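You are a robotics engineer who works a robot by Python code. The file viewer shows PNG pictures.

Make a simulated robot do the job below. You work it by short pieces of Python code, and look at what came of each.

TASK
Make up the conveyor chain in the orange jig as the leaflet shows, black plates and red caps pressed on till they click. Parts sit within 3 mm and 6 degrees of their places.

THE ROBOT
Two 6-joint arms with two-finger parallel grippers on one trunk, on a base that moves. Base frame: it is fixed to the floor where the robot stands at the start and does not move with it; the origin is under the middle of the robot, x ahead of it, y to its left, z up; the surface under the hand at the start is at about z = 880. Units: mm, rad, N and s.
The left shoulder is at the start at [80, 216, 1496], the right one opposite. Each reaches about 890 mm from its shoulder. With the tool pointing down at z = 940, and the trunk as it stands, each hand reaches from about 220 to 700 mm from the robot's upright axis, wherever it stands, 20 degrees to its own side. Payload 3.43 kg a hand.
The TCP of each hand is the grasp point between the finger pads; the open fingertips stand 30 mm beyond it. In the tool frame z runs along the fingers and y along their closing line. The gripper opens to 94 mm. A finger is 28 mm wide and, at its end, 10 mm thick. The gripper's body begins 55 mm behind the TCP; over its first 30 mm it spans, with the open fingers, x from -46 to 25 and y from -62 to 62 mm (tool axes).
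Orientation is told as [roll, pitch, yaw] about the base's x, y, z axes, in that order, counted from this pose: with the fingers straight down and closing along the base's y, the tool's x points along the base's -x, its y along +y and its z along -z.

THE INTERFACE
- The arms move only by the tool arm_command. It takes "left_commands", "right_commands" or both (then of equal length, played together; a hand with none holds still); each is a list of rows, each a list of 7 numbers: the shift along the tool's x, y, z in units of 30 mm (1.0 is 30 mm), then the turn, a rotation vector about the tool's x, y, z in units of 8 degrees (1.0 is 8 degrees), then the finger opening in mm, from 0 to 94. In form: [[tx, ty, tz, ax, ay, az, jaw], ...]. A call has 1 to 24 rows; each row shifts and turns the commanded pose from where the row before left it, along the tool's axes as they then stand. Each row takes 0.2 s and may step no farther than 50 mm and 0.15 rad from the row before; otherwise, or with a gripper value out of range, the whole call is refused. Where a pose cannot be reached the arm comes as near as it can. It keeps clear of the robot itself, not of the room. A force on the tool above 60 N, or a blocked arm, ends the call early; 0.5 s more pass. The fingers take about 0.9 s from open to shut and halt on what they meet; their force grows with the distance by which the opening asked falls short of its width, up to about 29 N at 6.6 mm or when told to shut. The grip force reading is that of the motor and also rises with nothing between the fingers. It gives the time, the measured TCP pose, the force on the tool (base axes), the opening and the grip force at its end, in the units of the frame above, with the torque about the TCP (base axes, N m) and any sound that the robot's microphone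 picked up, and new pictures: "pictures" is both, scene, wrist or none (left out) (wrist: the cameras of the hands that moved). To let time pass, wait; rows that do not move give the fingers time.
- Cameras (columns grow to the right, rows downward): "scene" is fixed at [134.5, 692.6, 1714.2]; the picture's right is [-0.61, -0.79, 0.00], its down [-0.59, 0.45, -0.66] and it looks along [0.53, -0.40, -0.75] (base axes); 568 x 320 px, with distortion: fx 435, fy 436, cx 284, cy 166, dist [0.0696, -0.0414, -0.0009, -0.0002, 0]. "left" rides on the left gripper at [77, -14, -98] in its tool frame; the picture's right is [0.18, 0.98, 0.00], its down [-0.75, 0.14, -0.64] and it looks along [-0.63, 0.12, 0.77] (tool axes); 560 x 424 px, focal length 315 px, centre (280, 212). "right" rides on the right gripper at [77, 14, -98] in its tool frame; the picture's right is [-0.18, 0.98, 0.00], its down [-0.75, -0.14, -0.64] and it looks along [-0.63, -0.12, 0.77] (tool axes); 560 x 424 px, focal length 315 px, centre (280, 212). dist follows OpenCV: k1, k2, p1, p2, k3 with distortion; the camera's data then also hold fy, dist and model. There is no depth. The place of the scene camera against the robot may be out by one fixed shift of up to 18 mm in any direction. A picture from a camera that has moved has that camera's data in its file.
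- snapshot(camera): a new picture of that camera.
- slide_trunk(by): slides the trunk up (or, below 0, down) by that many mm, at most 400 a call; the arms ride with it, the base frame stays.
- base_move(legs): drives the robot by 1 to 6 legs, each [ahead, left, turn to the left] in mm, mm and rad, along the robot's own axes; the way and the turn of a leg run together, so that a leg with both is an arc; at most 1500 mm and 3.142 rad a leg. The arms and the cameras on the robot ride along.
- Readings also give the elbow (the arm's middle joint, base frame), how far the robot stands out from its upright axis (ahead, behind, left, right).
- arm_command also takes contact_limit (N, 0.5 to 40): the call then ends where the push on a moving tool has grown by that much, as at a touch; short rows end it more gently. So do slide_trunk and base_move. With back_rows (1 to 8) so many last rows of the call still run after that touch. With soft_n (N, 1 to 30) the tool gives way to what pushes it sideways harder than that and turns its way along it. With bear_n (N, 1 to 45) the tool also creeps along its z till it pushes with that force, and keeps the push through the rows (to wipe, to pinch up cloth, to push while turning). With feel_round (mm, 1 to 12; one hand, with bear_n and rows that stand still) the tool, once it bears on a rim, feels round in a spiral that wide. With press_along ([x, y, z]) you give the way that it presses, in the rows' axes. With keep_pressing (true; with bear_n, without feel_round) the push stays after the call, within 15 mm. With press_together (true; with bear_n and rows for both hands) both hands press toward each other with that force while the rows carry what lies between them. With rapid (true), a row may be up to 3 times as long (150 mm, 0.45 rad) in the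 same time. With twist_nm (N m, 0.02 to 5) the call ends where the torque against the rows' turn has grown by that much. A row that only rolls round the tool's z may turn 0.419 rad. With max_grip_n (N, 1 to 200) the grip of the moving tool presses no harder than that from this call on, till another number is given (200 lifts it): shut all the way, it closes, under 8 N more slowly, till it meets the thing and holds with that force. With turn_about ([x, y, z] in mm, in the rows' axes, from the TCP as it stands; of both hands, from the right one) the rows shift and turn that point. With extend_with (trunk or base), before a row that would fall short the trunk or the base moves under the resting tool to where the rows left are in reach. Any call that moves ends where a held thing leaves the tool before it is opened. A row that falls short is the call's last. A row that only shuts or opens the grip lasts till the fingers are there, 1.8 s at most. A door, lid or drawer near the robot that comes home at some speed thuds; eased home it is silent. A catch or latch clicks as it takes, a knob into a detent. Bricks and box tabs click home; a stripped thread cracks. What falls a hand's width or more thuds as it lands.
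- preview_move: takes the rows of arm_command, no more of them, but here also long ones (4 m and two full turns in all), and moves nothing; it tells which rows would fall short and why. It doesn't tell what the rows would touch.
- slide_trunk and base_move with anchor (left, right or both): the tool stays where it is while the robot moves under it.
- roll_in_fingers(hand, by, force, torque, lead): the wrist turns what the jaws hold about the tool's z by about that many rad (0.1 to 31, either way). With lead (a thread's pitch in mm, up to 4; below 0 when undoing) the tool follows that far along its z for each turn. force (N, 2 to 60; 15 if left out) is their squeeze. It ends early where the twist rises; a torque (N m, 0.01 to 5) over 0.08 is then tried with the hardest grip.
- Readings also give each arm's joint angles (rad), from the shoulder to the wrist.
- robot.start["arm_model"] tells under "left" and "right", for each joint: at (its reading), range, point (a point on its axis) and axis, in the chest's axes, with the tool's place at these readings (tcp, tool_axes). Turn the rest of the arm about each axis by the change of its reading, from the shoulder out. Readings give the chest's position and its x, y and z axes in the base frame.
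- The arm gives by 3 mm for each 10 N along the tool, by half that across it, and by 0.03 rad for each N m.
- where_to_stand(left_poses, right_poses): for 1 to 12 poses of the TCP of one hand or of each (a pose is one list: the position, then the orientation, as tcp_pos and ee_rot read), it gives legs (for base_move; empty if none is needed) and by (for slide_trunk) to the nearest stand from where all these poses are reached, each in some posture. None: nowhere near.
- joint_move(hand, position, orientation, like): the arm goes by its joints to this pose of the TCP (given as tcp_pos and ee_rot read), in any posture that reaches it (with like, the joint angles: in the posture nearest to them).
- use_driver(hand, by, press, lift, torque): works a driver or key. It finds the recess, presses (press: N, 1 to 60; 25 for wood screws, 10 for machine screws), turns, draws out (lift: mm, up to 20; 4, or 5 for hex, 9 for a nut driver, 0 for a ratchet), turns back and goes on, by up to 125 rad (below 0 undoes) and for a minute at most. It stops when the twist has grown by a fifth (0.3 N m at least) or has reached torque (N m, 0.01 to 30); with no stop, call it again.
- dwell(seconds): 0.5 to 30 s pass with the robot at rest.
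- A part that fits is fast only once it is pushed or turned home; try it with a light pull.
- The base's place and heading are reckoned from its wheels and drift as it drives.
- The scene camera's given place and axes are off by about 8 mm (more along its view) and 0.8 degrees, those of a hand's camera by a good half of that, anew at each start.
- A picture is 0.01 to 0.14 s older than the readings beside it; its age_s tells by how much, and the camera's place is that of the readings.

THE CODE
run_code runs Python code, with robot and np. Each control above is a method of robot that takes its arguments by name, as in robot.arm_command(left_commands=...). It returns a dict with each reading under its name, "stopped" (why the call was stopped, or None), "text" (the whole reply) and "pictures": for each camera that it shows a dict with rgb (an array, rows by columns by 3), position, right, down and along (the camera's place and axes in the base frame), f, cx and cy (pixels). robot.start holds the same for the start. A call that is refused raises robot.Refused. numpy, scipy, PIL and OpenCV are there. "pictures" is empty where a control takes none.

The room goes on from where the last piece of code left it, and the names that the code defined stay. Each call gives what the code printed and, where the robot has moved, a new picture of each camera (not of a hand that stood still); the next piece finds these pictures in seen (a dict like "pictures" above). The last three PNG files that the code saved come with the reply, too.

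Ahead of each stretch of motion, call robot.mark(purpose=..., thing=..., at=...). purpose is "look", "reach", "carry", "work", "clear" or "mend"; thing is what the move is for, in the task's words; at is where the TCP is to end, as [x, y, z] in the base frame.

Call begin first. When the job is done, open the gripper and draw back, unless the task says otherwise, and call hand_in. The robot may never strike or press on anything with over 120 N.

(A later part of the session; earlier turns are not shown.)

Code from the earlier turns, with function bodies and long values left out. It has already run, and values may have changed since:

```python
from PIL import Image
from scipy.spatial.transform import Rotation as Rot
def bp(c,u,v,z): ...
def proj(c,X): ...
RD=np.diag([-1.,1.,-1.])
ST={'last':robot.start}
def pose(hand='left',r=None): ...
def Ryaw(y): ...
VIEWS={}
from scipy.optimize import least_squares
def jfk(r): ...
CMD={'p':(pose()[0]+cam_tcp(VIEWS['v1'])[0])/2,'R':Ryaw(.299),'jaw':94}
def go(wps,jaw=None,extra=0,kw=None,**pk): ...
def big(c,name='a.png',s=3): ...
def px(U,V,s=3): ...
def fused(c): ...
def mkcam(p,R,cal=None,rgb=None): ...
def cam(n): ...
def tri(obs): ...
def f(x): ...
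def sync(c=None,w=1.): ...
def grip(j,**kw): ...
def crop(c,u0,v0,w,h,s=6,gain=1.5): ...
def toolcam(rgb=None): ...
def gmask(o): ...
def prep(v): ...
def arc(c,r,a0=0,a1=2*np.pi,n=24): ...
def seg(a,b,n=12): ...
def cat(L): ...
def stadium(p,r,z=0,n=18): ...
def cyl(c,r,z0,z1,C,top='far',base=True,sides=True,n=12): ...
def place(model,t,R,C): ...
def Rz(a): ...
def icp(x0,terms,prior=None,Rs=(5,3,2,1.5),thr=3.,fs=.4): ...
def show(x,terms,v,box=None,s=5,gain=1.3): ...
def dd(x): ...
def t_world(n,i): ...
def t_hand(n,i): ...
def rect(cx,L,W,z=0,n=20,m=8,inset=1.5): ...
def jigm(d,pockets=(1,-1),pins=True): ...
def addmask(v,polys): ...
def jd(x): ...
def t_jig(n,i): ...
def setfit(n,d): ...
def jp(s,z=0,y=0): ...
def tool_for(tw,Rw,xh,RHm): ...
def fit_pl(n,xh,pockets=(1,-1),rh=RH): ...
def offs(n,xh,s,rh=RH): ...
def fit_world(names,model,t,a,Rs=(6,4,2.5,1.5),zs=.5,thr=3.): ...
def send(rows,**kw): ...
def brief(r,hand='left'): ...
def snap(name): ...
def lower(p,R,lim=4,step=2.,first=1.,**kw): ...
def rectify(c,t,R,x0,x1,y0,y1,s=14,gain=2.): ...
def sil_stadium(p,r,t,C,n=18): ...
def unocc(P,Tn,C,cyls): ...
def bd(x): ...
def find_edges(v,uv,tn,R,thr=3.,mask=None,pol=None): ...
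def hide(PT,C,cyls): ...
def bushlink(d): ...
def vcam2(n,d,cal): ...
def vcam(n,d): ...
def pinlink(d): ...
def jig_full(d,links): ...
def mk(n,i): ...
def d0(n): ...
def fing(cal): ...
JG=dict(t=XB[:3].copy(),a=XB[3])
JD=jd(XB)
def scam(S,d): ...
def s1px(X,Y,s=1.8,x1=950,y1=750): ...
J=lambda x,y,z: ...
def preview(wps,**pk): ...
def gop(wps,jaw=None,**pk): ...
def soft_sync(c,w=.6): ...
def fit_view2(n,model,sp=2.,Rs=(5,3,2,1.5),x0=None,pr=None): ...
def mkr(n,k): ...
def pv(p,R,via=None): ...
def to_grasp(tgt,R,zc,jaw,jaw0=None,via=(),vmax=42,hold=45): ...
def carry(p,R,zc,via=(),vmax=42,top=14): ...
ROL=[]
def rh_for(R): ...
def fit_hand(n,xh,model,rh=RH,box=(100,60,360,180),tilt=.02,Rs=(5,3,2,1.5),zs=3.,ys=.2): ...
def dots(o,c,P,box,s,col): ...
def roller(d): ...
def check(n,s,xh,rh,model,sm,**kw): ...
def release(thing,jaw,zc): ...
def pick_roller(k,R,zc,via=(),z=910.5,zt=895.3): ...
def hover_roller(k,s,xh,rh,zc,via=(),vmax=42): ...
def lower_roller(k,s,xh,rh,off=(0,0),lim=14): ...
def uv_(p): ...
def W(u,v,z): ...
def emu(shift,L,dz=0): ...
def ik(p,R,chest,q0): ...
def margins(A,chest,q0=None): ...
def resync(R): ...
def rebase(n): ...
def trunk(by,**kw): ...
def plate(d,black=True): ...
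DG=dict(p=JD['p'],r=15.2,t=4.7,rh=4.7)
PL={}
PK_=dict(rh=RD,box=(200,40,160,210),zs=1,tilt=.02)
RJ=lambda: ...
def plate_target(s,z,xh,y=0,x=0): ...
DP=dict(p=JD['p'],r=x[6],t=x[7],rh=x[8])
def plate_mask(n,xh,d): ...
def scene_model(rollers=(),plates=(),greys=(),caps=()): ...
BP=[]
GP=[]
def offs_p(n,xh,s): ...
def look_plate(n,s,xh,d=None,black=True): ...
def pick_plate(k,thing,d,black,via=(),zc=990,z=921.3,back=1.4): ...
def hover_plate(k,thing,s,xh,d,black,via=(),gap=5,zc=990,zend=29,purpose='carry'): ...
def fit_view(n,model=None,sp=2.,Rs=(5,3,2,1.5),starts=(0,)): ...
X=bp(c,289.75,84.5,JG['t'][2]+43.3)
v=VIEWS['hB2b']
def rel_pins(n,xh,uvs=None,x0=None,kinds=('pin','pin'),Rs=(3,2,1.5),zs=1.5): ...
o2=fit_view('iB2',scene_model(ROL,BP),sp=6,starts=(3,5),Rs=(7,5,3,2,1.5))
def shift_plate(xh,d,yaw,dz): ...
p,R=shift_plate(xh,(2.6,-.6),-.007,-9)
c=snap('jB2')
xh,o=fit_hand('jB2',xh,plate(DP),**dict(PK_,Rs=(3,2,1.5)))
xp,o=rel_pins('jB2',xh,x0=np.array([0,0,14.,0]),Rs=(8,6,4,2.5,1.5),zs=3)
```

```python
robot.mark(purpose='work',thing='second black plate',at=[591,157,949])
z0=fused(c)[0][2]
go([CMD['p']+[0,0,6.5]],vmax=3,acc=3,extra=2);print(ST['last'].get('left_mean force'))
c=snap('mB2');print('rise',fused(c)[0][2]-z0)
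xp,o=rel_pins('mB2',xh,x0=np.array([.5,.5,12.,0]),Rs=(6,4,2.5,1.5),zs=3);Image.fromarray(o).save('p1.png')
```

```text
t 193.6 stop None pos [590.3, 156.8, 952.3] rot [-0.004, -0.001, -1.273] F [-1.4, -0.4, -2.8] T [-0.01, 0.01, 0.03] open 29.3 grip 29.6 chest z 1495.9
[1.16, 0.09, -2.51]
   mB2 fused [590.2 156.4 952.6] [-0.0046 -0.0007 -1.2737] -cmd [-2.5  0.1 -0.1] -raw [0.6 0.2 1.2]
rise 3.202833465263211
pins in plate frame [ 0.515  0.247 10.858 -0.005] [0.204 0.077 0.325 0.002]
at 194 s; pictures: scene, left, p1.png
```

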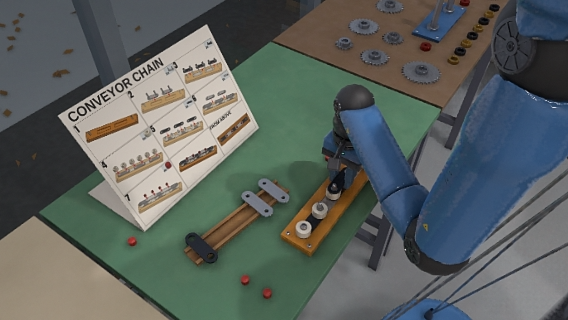

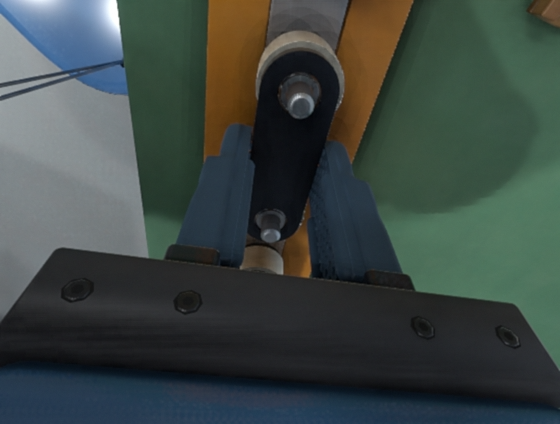

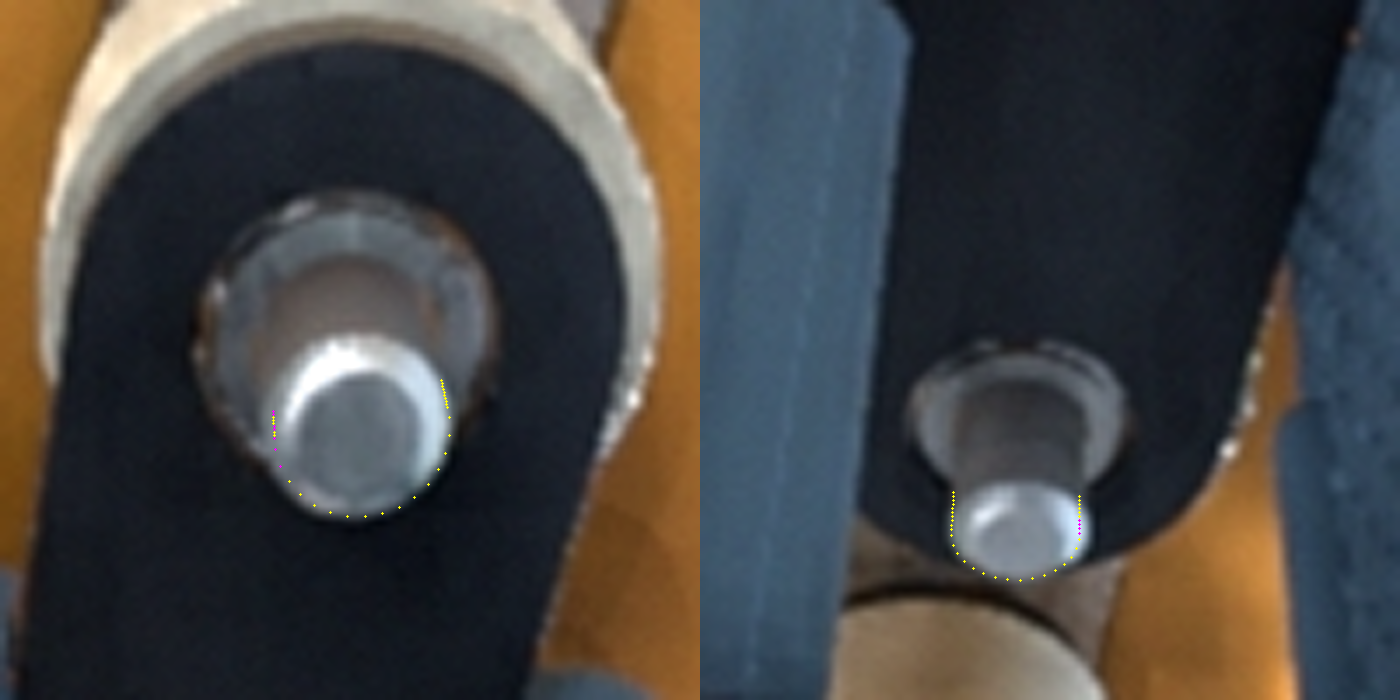

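```python
go([CMD['p']+[0,0,-4.6]],vmax=3,acc=3,extra=1)
release('second black plate',44,990);BP.append(0)
def sync_all(w=.7,wr=.6):
    L=[pose(),jfk(ST['last'])];p=np.mean([a for a,_ in L],0);R=Rot.from_matrix([b for _,b in L]).mean().as_matrix()
    CMD['p']=CMD['p']+w*(p-CMD['p']);CMD['R']=CMD['R']@Rot.from_rotvec(wr*Rot.from_matrix(CMD['R'].T@R).as_rotvec()).as_matrix()
sync_all(.7,.4);JG['t']=JG['t']+[-1.3,-2.6,0]
def over_plate(k,thing,n,d,black,via=()):
    t=PL[k];robot.mark(purpose='reach',thing=thing,at=[float(t[0]),float(t[1]),918])
    p=CMD['p'].copy()
    gop([[p[0],p[1],990],*via,[t[0]-2,t[1]-10,982],([t[0]-1,t[1],943],Ryaw(.15))],jaw=44,rad=25,ori=('d',30,15),vmax=44,acc=12)
    c=snap(n);x=fit_world([n],plate(d,black),np.r_[t[:2],893.9],t[3],Rs=(7,5,4,2.5,1.5),zs=.4);print((x-t).round(3));PL[k]=x
    Image.fromarray(show(x,fit_world.terms,c,(130,0,300,230),3)).save('p1.png');soft_sync(c,.6)
PL['B3']=PL['B3n'].copy()
over_plate('B3','third black plate','p3',DP,True)
```

```text
t 194.5 stop None pos [590.6, 156.9, 950.0] rot [-0.004, -0.001, -1.273] F [0.3, 0.3, -0.9] T [-0.01, -0.05, 0.02] open 29.3 grip 29.4 chest z 1495.9
t 195.3 stop None pos [590.8, 156.9, 949.6] rot [-0.004, 0.001, -1.273] F [-0.7, 0.3, -1.5] T [0.0, 0.01, -0.01] open 43.3 grip 0.0 chest z 1495.9
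t 198.8 stop None pos [649.5, 506.0, 943.2] rot [-0.003, 0.002, 0.148] F [0.3, -0.7, -0.1] T [0.0, 0.04, 0.0] open 43.3 grip 0.1 chest z 1495.9
   p3 fused [648.5 505.6 943.9] [-0.0031 -0.0004  0.1464] -cmd [0.4 0.3 0.9] -raw [0.5 1.  3.8]
world [649.475 505.363 893.945   0.147] [0.098 0.07  0.214 0.002]
[ 0.321  0.067 -0.143 -0.003]
at 199 s; pictures: scene, left, p1.png
```

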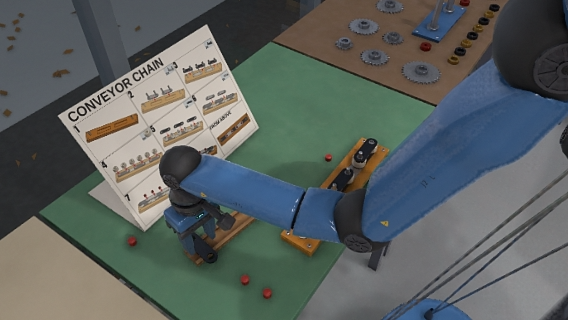

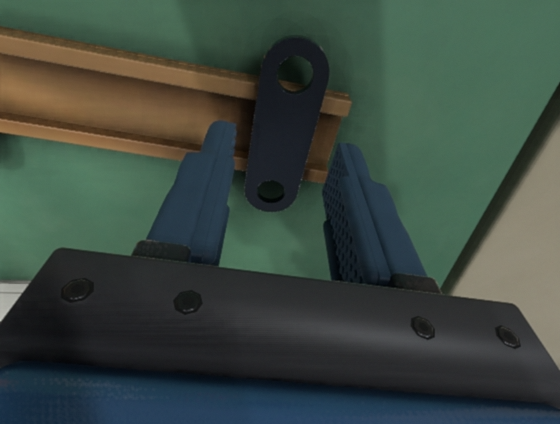

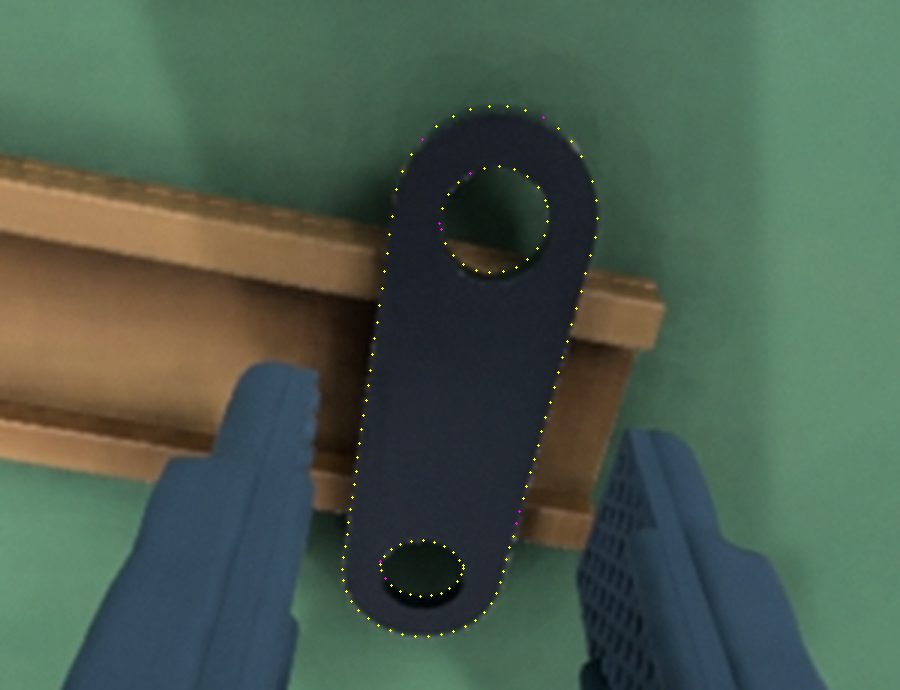

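```python
def take_plate(k,d,black):
    t=PL[k];a=t[3];tg=np.r_[t[:2]-1.5*np.array([np.cos(a),np.sin(a)]),918]
    r=lower(tg,Ryaw(a),4,step=5,first=5)
    r=grip(0);assert 26<r['left_opening']<32
    c=snap('g'+k);p,Q=fused(c);soft_sync(c,.5)
    x0=np.r_[Q.T@(t[:3]-p),0,0,0];x0[1]=.3
    return fit_hand('g'+k,x0,plate(d,black),**PK_)
def look_plate(n,s,xh,d=None,black=True):
    d=d or DP;c=snap(n);xh,o=fit_hand(n,xh,plate(d,black),**dict(PK_,Rs=(3,2,1.5)));plate_mask(n,xh,d)
    o2=fit_view(n,scene_model(ROL,BP,GP),sp=4,starts=(-2,0,2),Rs=(6,4,2.5,1.5));offs_p(n,xh,s)
    Image.fromarray(np.hstack([crop(c,250,45,100,100,8,1.8),crop(c,225,160,100,100,8,1.8)])).save('p1.png');return xh,o2
xh,o0=take_plate('B3',DP,True)
xh,o2=hover_plate('B3','third black plate',2,xh,DP,True);Image.fromarray(o2).save('p2.png')
```

```text
t 200.4 stop None pos [646.9, 505.2, 917.4] rot [-0.003, 0.0, 0.146] F [-0.1, 0.5, 0.1] T [0.0, 0.0, -0.01] open 43.3 grip 0.1 chest z 1495.9
t 201.6 stop None pos [647.2, 505.3, 917.5] rot [-0.001, 0.0, 0.146] F [0.9, -0.3, -0.1] T [0.0, -0.04, 0.02] open 29.4 grip 28.9 chest z 1495.9
   gB3 fused [647.6 505.  918.2] [-0.0026 -0.0018  0.1459] -cmd [-0.3 -0.1  0.2] -raw [0.1 0.8 3.7]
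in hand [-2.367, 0.198, 23.136, -0.007, 0.004, 0.0] [0.149 0.094 0.357 0.014 0.005 0.002]
t 205.9 stop None pos [551.3, 280.3, 970.1] rot [0.0, 0.0, -1.259] F [0.0, 0.8, -0.4] T [0.03, 0.04, -0.02] open 29.4 grip 29.4 chest z 1495.9
   hB3 fused [551.2 280.4 971.2] [ 0.0006 -0.0013 -1.26  ] -cmd [-0.6 -0.4 -0.5] -raw [0.4 0.  2.5]
in hand [-2.486, 0.287, 23.57, -0.004, 0.001, 0.001] [0.13  0.076 0.317 0.013 0.005 0.002]
   start -2 [-0.36  0.53 -1.02] 77.2
   start 0 [-0.64  0.87 -0.78] 73.9
   start 2 [-0.65  0.88 -0.78] 73.8
view corr [-0.3619  0.5343 -1.0237  0.0001 -0.0006  0.002 ] [0.1518 0.1336 0.1778 0.0015 0.0017 0.0011]
plate in jig frame [ 0.31  0.78 51.1 ] [-0.0048  0.0004  0.0041]
at 206 s; pictures: scene, left, p1.png, p2.png
```

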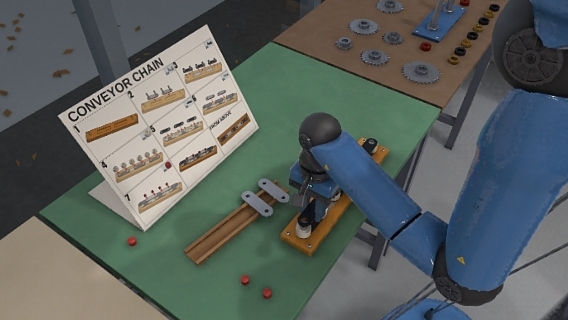

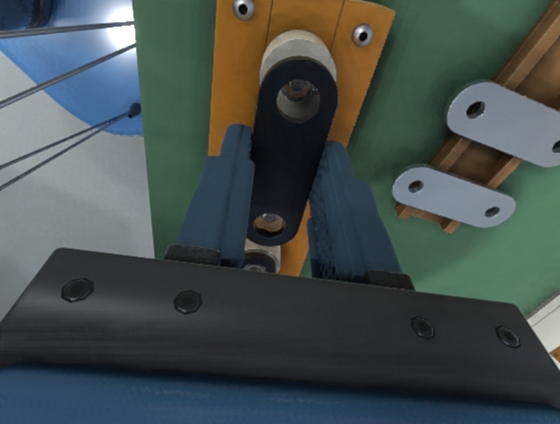

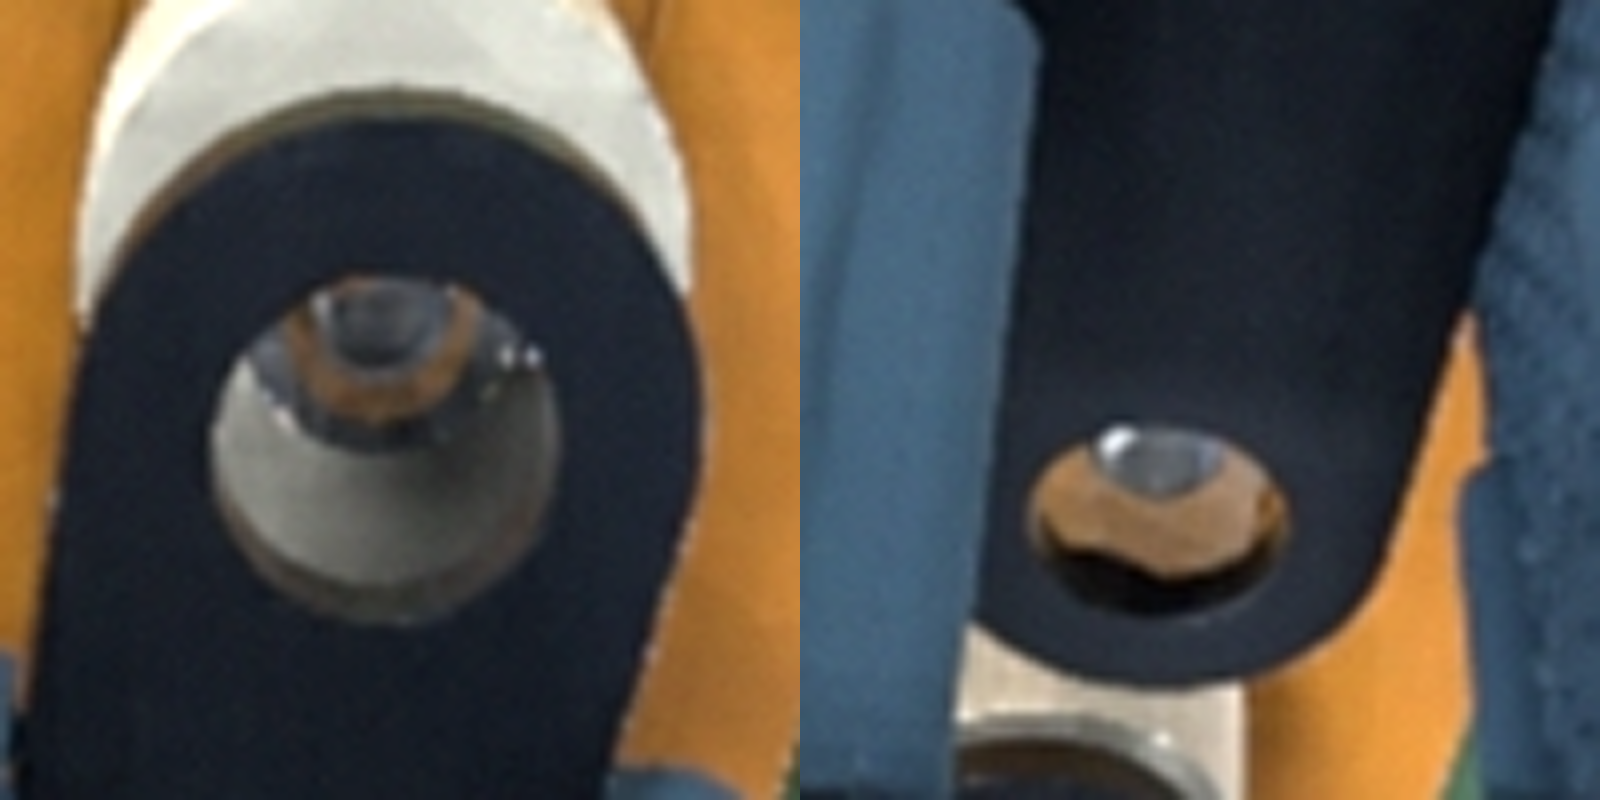

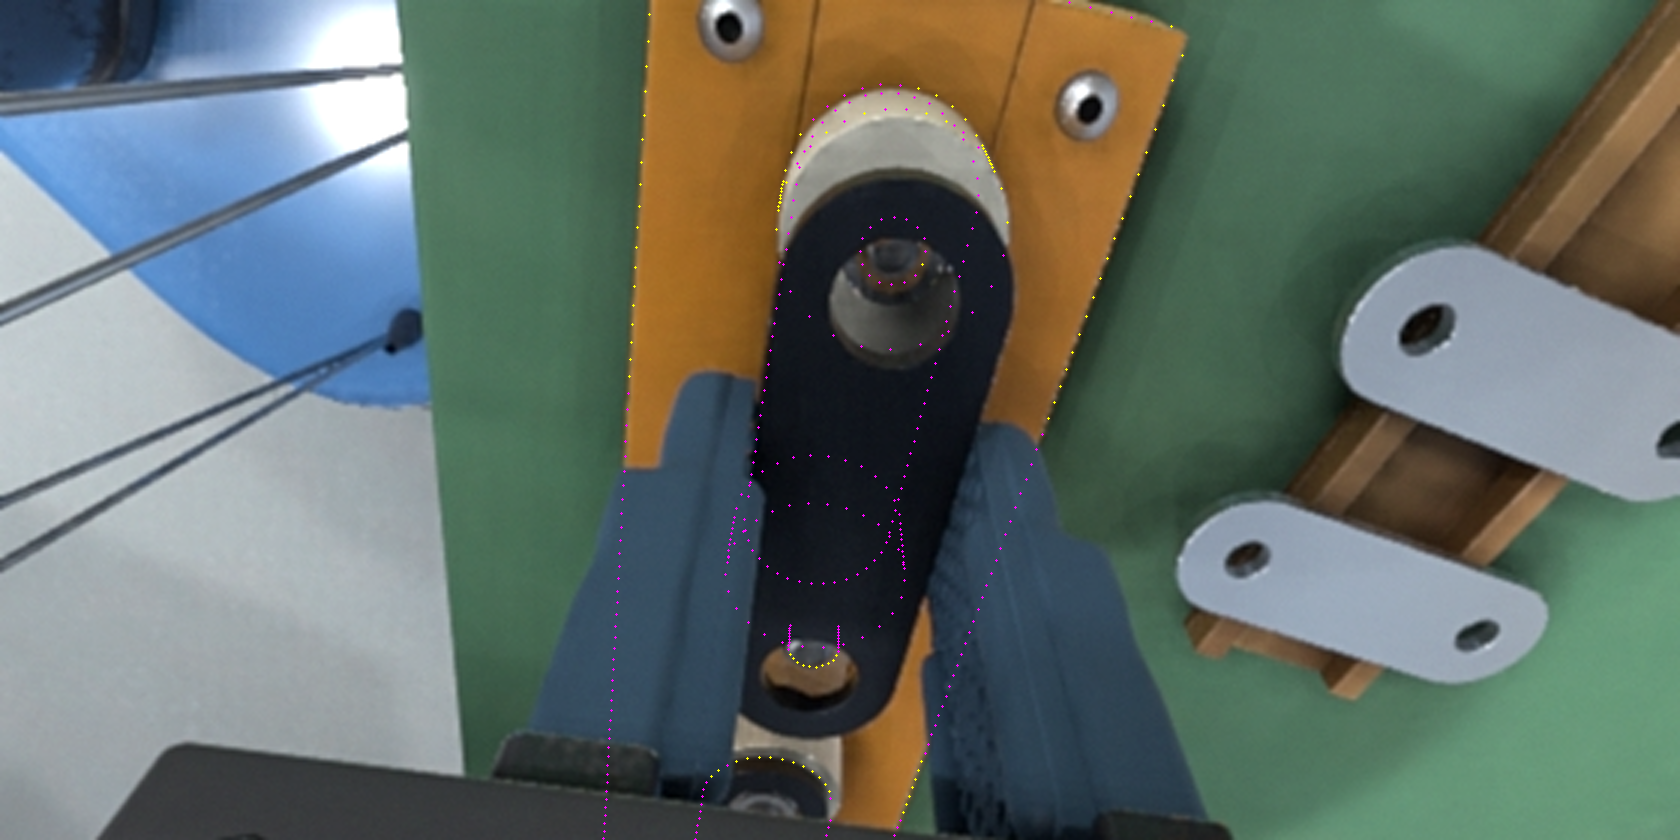

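```python
soft_sync(VIEWS['hB3'],.7)
p,R=plate_target(2,25.6,xh,y=.2,x=-.4)
r=lower(p,R,14,step=3,first=3)
c=snap('jB3');xh,o=fit_hand('jB3',xh,plate(DP),**dict(PK_,Rs=(3,2,1.5)))
Image.fromarray(np.hstack([crop(c,250,45,100,100,8,1.8),crop(c,225,160,100,100,8,1.8)])).save('p1.png')
```

```text
t 208.5 stop stopped in row 9 (left hand): the force on the tool changed by as much as was asked; the commanded pose now lies on the row's line, as far along as the tool got pos [551.7, 279.5, 947.9] rot [0.001, 0.005, -1.262] F [0.4, -0.2, 1.3] T [0.08, 0.04, 0.01] open 29.4 grip 29.5 chest z 1495.8
   >> heard: snap | stopped in row 9 (left hand): the force on the tool changed by as much as was asked; the commanded pose now lies on the row's line, as far along as the tool got
   jB3 fused [551.2 279.9 948.2] [ 0.0015  0.0032 -1.2609] -cmd [-0.2 -0.2 -0.1] -raw [-0.5  0.4  0.3]
in hand [-2.679, 0.307, 23.683, -0.001, -0.001, 0.003] [0.173 0.084 0.374 0.013 0.006 0.002]
at 208 s; pictures: scene, left, p1.png
```

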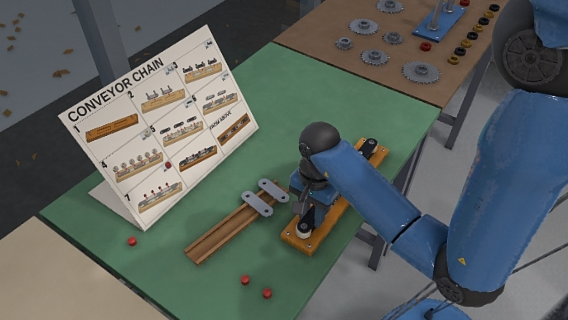

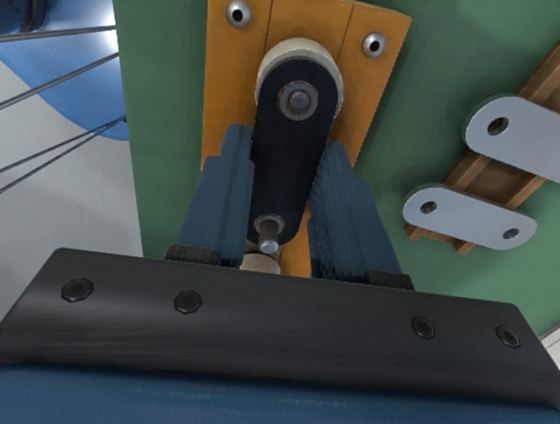

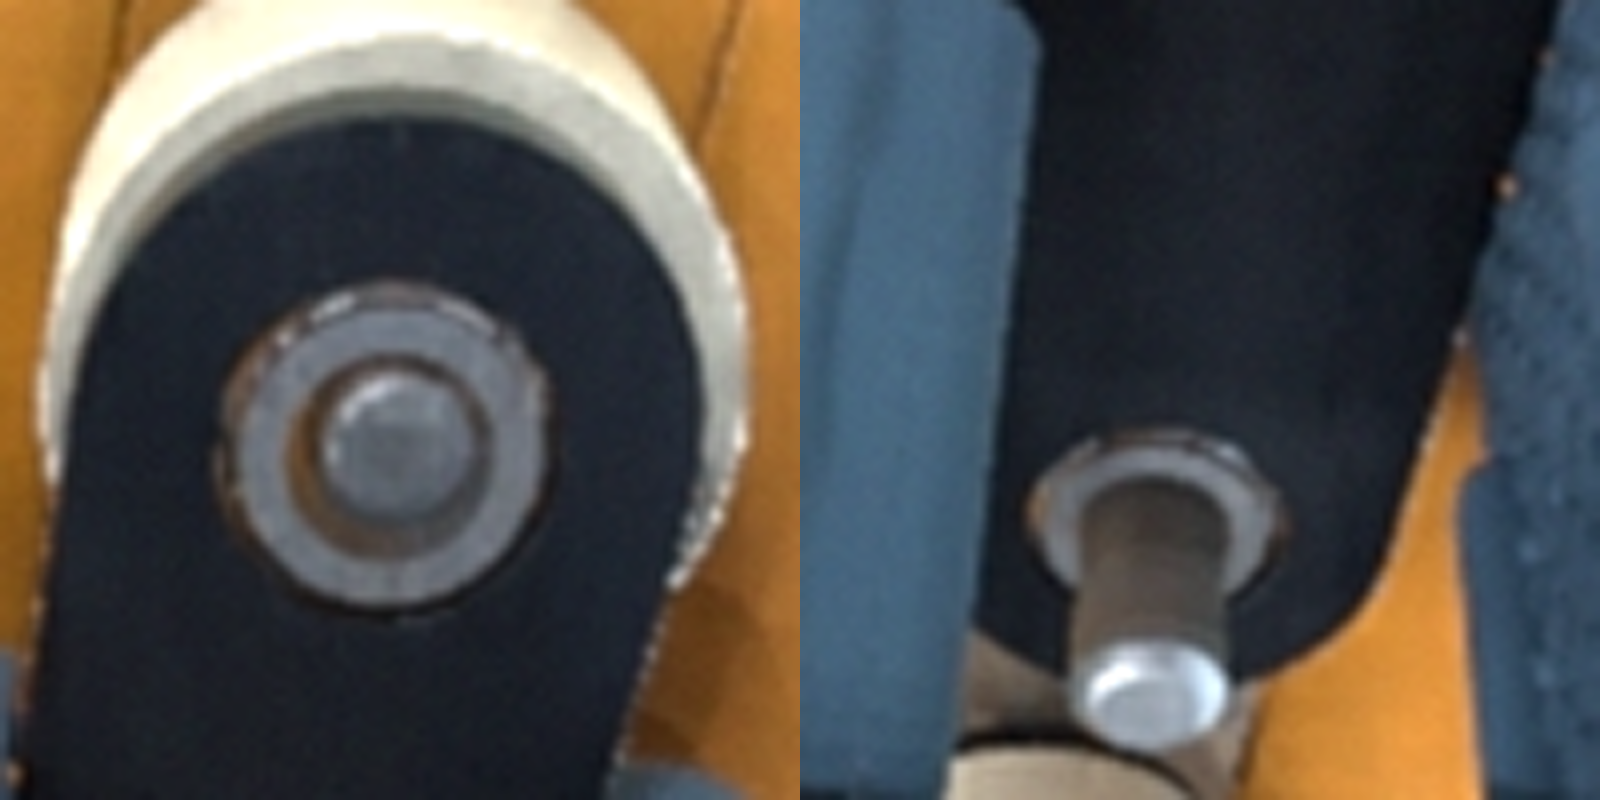

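```python
robot.mark(purpose='work',thing='third black plate',at=[551,280,948])
z0=fused(c)[0][2]
go([CMD['p']+[0,0,4.]],vmax=3,acc=3,extra=2);print(ST['last'].get('left_mean force'))
c=snap('mB3');print('rise',fused(c)[0][2]-z0)
Image.fromarray(np.hstack([crop(c,250,45,100,100,6,1.8),crop(c,225,160,100,100,6,1.8)])).save('p1.png')
```

```text
t 209.5 stop None pos [553.3, 280.1, 951.8] rot [-0.001, -0.001, -1.258] F [-0.4, 0.8, -2.0] T [-0.03, -0.04, 0.0] open 29.4 grip 28.5 chest z 1495.9
[-0.75, -0.09, -2.21]
   mB3 fused [552.4 280.3 952.4] [-0.0004 -0.0011 -1.2583] -cmd [1.  0.2 0. ] -raw [0.7 0.8 0.5]
rise 4.1803699838574175
at 210 s; pictures: scene, left, p1.png
```

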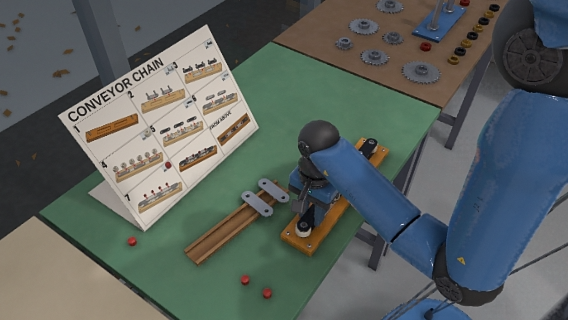

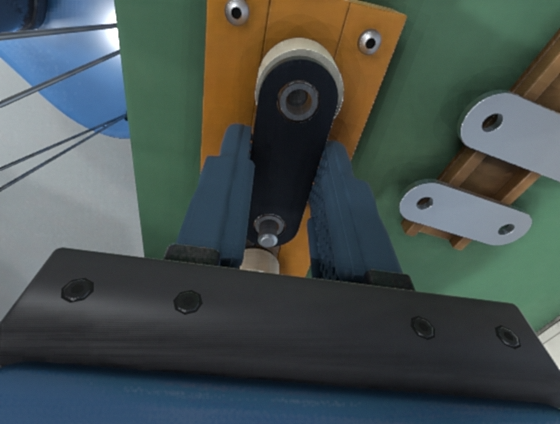

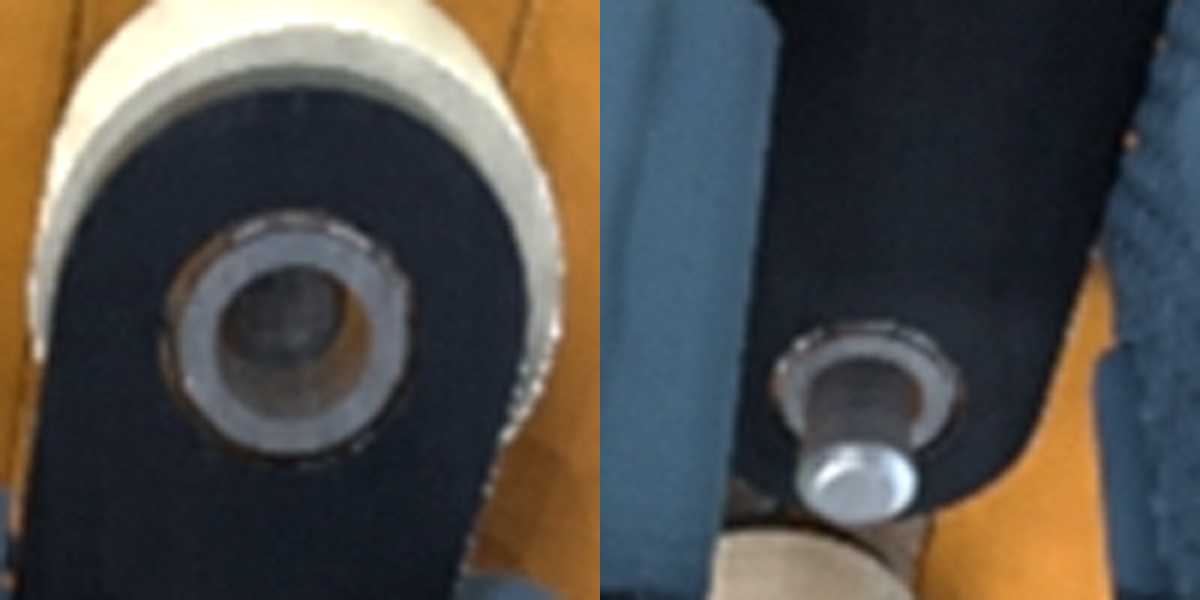

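```python
go([CMD['p']+[0,0,-4.8]],vmax=3,acc=3,extra=1)
release('third black plate',44,985);BP.append(2);sync_all(.5,.3)
PL['G1']=np.array([682.8,286.9,893.9,.152]);PL['G2']=np.array([674.5,341.1,893.9,.15])
over_plate('G1','first grey plate','p4',DG,False)
c=VIEWS['p4'];cc=cam('p4')
terms=[(c,lambda x:(cc,*place(plate(dict(p=JD['p'],r=x[4],t=4.1,rh=x[5]),False),x[:3],Rz(x[3]),cc['position'])))]
x=icp(np.r_[PL['G1'],15.2,4.8],terms,prior=lambda x:np.r_[(x[2]-893.9)/.4],Rs=(3,2,1.5));print(x.round(3));DG=dict(p=JD['p'],r=x[4],t=4.1,rh=x[5])
```

```text
t 210.4 stop None pos [551.9, 279.8, 947.1] rot [0.001, 0.001, -1.258] F [-0.2, 0.5, 2.5] T [0.14, 0.11, 0.04] open 29.4 grip 29.1 chest z 1496.0
t 211.2 stop None pos [552.0, 279.1, 945.6] rot [-0.001, 0.001, -1.258] F [0.2, -0.4, -0.2] T [-0.03, 0.03, -0.02] open 44.6 grip 0.1 chest z 1495.8
t 215.2 stop None pos [681.8, 285.1, 942.7] rot [-0.004, 0.001, 0.143] F [0.3, 0.2, -0.1] T [-0.03, 0.0, -0.02] open 44.6 grip 0.1 chest z 1495.9
   p4 fused [681.6 285.7 943.6] [-0.0036  0.0007  0.1434] -cmd [-0.2 -1.2  0.6] -raw [ 0.1 -0.6  0.6]
world [683.153 288.138 894.118   0.149] [0.088 0.051 0.18  0.002]
[ 0.353  1.238  0.218 -0.003]
[683.132 288.132 894.154   0.149  15.178   4.745]
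at 215 s; pictures: scene, left, p1.png
```

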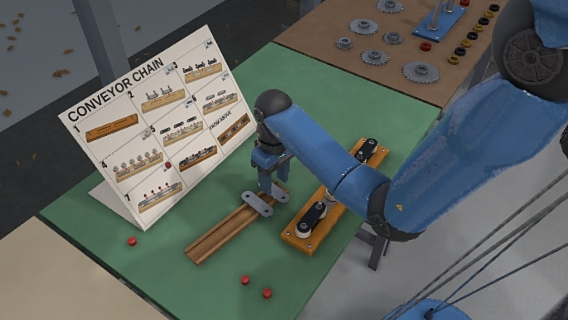

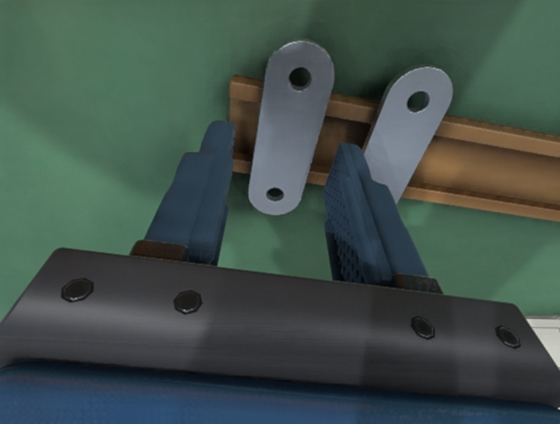

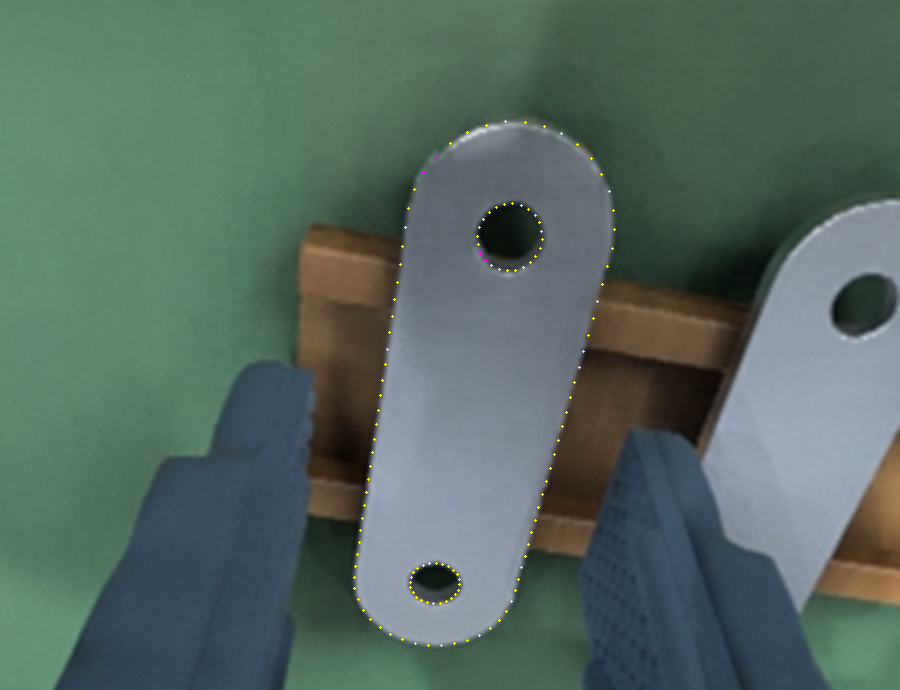

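```python
xh,o0=take_plate('G1',DG,False)
xh,o2=hover_plate('G1','first grey plate',-1,xh,DG,False,gap=4,zend=33.5);Image.fromarray(o2).save('p2.png')
```

```text
t 216.8 stop None pos [681.8, 287.4, 918.8] rot [-0.004, 0.001, 0.143] F [0.0, -0.9, 0.1] T [0.01, 0.0, -0.01] open 44.6 grip 0.0 chest z 1495.9
t 217.8 stop None pos [679.5, 287.5, 919.2] rot [-0.001, 0.002, 0.15] F [0.0, -0.8, -0.2] T [0.01, 0.02, 0.02] open 29.6 grip 29.0 chest z 1495.9
   gG1 fused [680.3 287.4 919. ] [-0.0015  0.0009  0.1499] -cmd [-1.4 -0.6  1. ] -raw [-1.2 -0.7  1.4]
in hand [-3.299, 0.464, 24.95, 0.003, -0.007, 0.002] [0.158 0.075 0.355 0.014 0.005 0.002]
t 222.0 stop None pos [609.8, 100.6, 973.2] rot [0.001, 0.0, -1.263] F [0.3, -0.1, 0.0] T [0.01, 0.0, 0.0] open 29.6 grip 28.8 chest z 1495.9
   hG1 fused [609.5 100.  973. ] [ 0.0022 -0.0017 -1.2636] -cmd [0.3 0.8 0.4] -raw [0.1 0.4 1.6]
in hand [-2.653, 0.219, 23.803, -0.004, 0.005, -0.0] [0.204 0.086 0.406 0.014 0.006 0.002]
   start -2 [ 0.06 -0.19 -0.81] 59.3
   start 0 [ 0.07 -0.19 -0.81] 59.3
   start 2 [ 0.07 -0.18 -0.81] 59.3
view corr [ 0.0685 -0.1788 -0.8077 -0.0009  0.0012  0.001 ] [0.1485 0.2691 0.2275 0.0016 0.0016 0.001 ]
plate in jig frame [ 1.12 -0.29 52.89] [-0.0046 -0.0029  0.0004]
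at 222 s; pictures: scene, left, p1.png, p2.png
```

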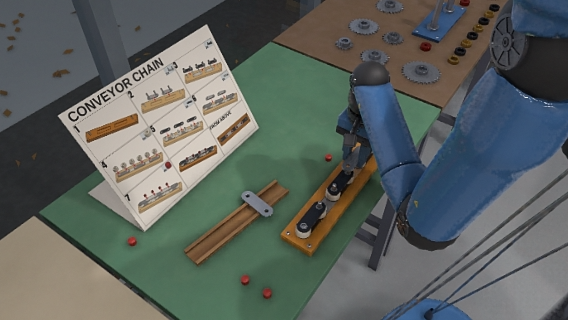

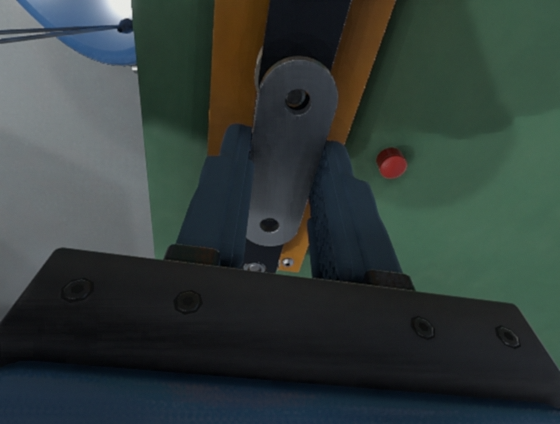

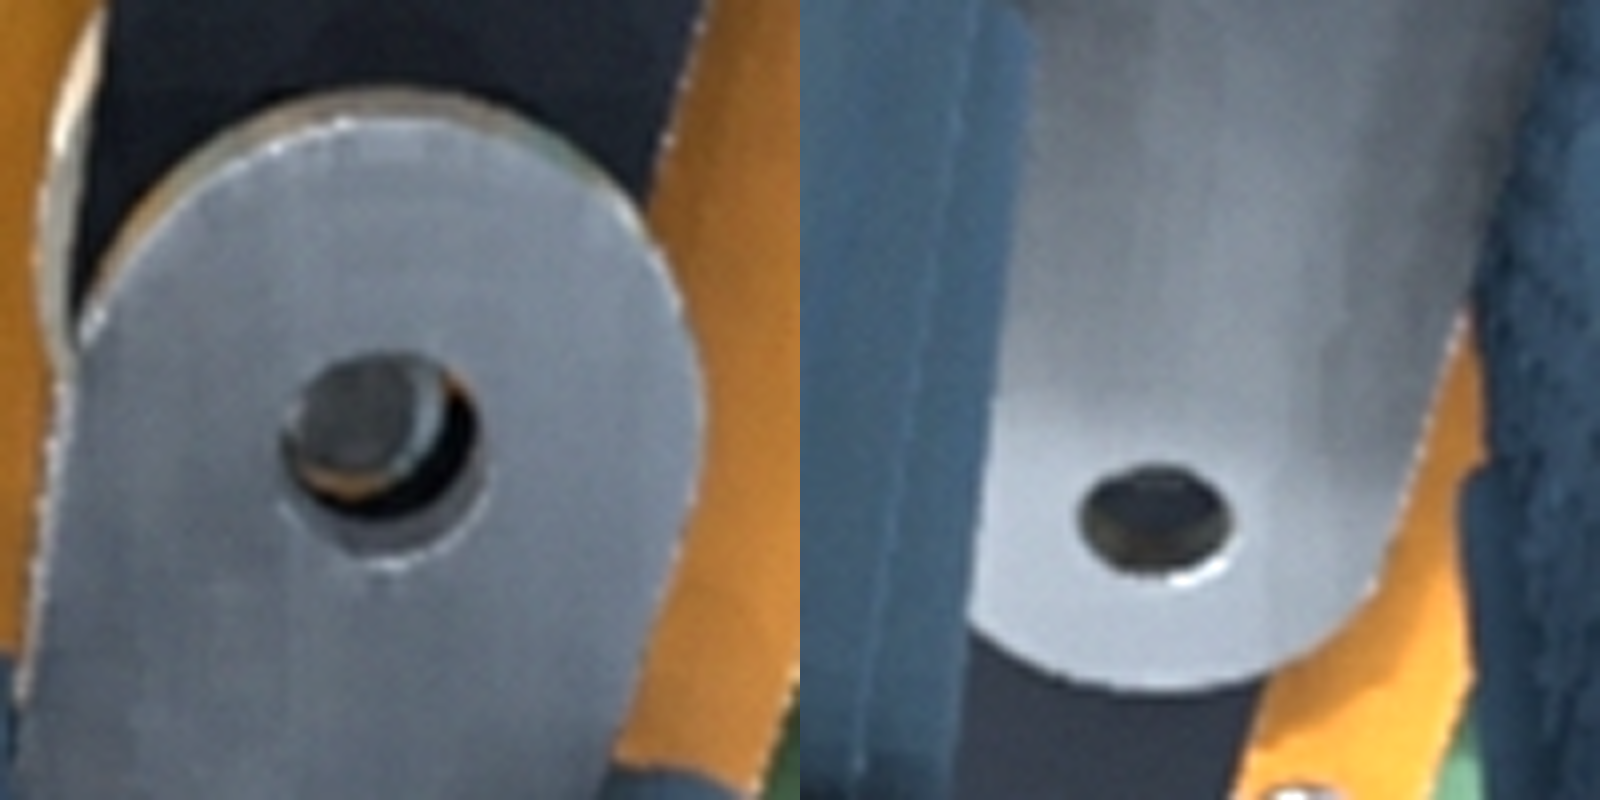

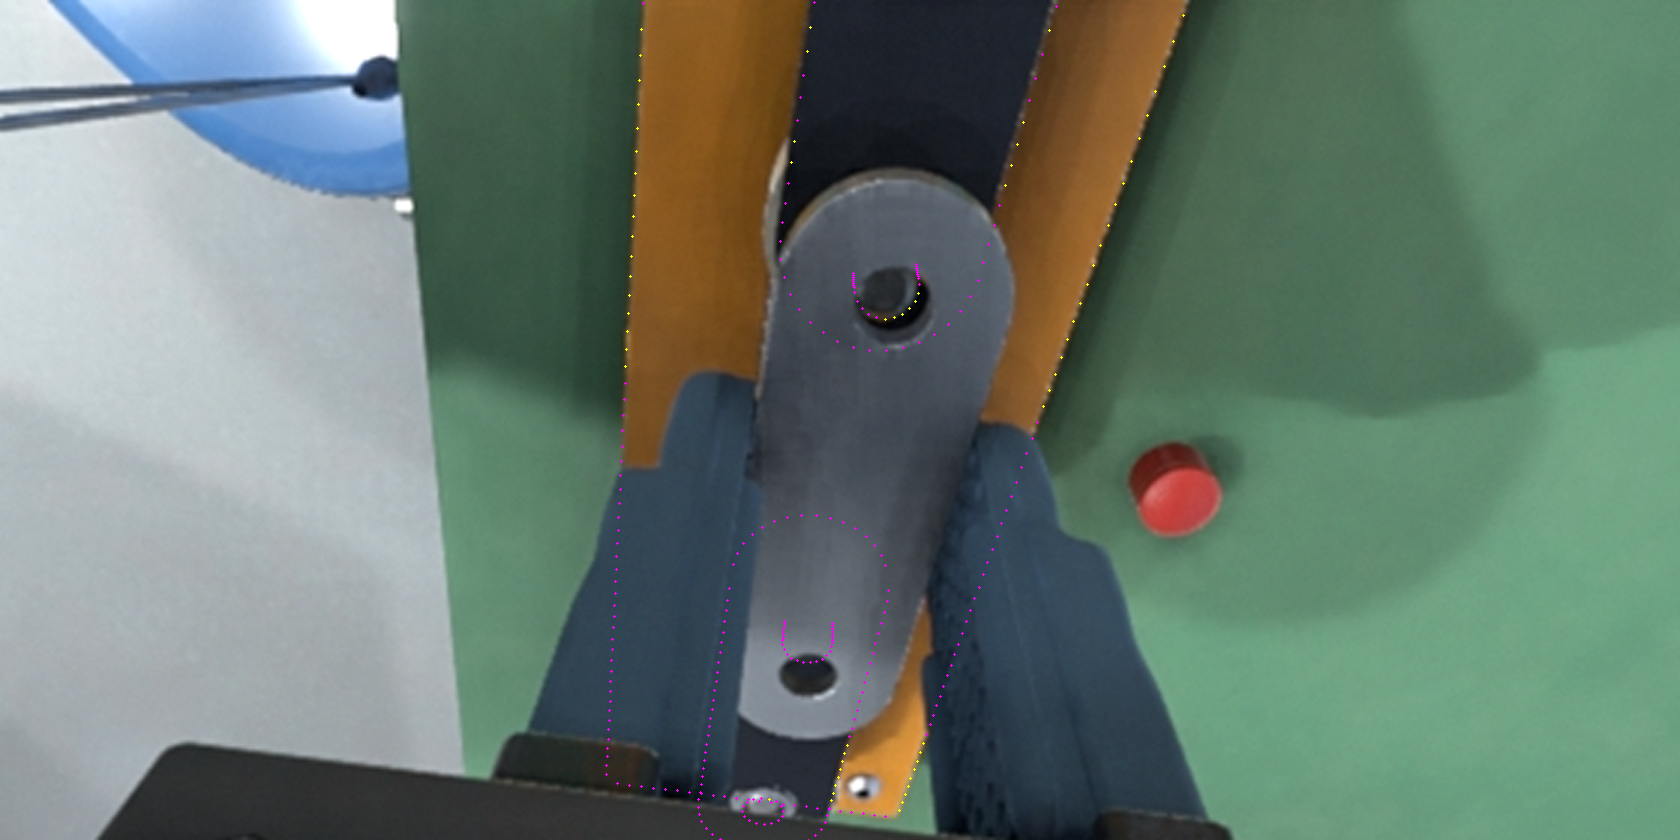

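```python
p,R=shift_plate(xh,(.75,-.65),0,-19.5)
r=lower(p,R,10,step=2.5,first=1)
c=snap('jG1')
Image.fromarray(np.hstack([crop(c,250,45,100,100,8,1.8),crop(c,225,160,100,100,8,1.8)])).save('p1.png')
```

```text
t 224.0 stop None pos [608.2, 99.1, 953.4] rot [0.001, 0.001, -1.263] F [0.0, -0.8, 0.9] T [0.04, 0.02, 0.0] open 29.6 grip 29.0 chest z 1495.9
   jG1 fused [608.6  98.8 954. ] [ 0.0014 -0.0005 -1.2636] -cmd [-0.2  0.6  1. ] -raw [-0.4  0.1  2.1]
at 224 s; pictures: scene, left, p1.png
```

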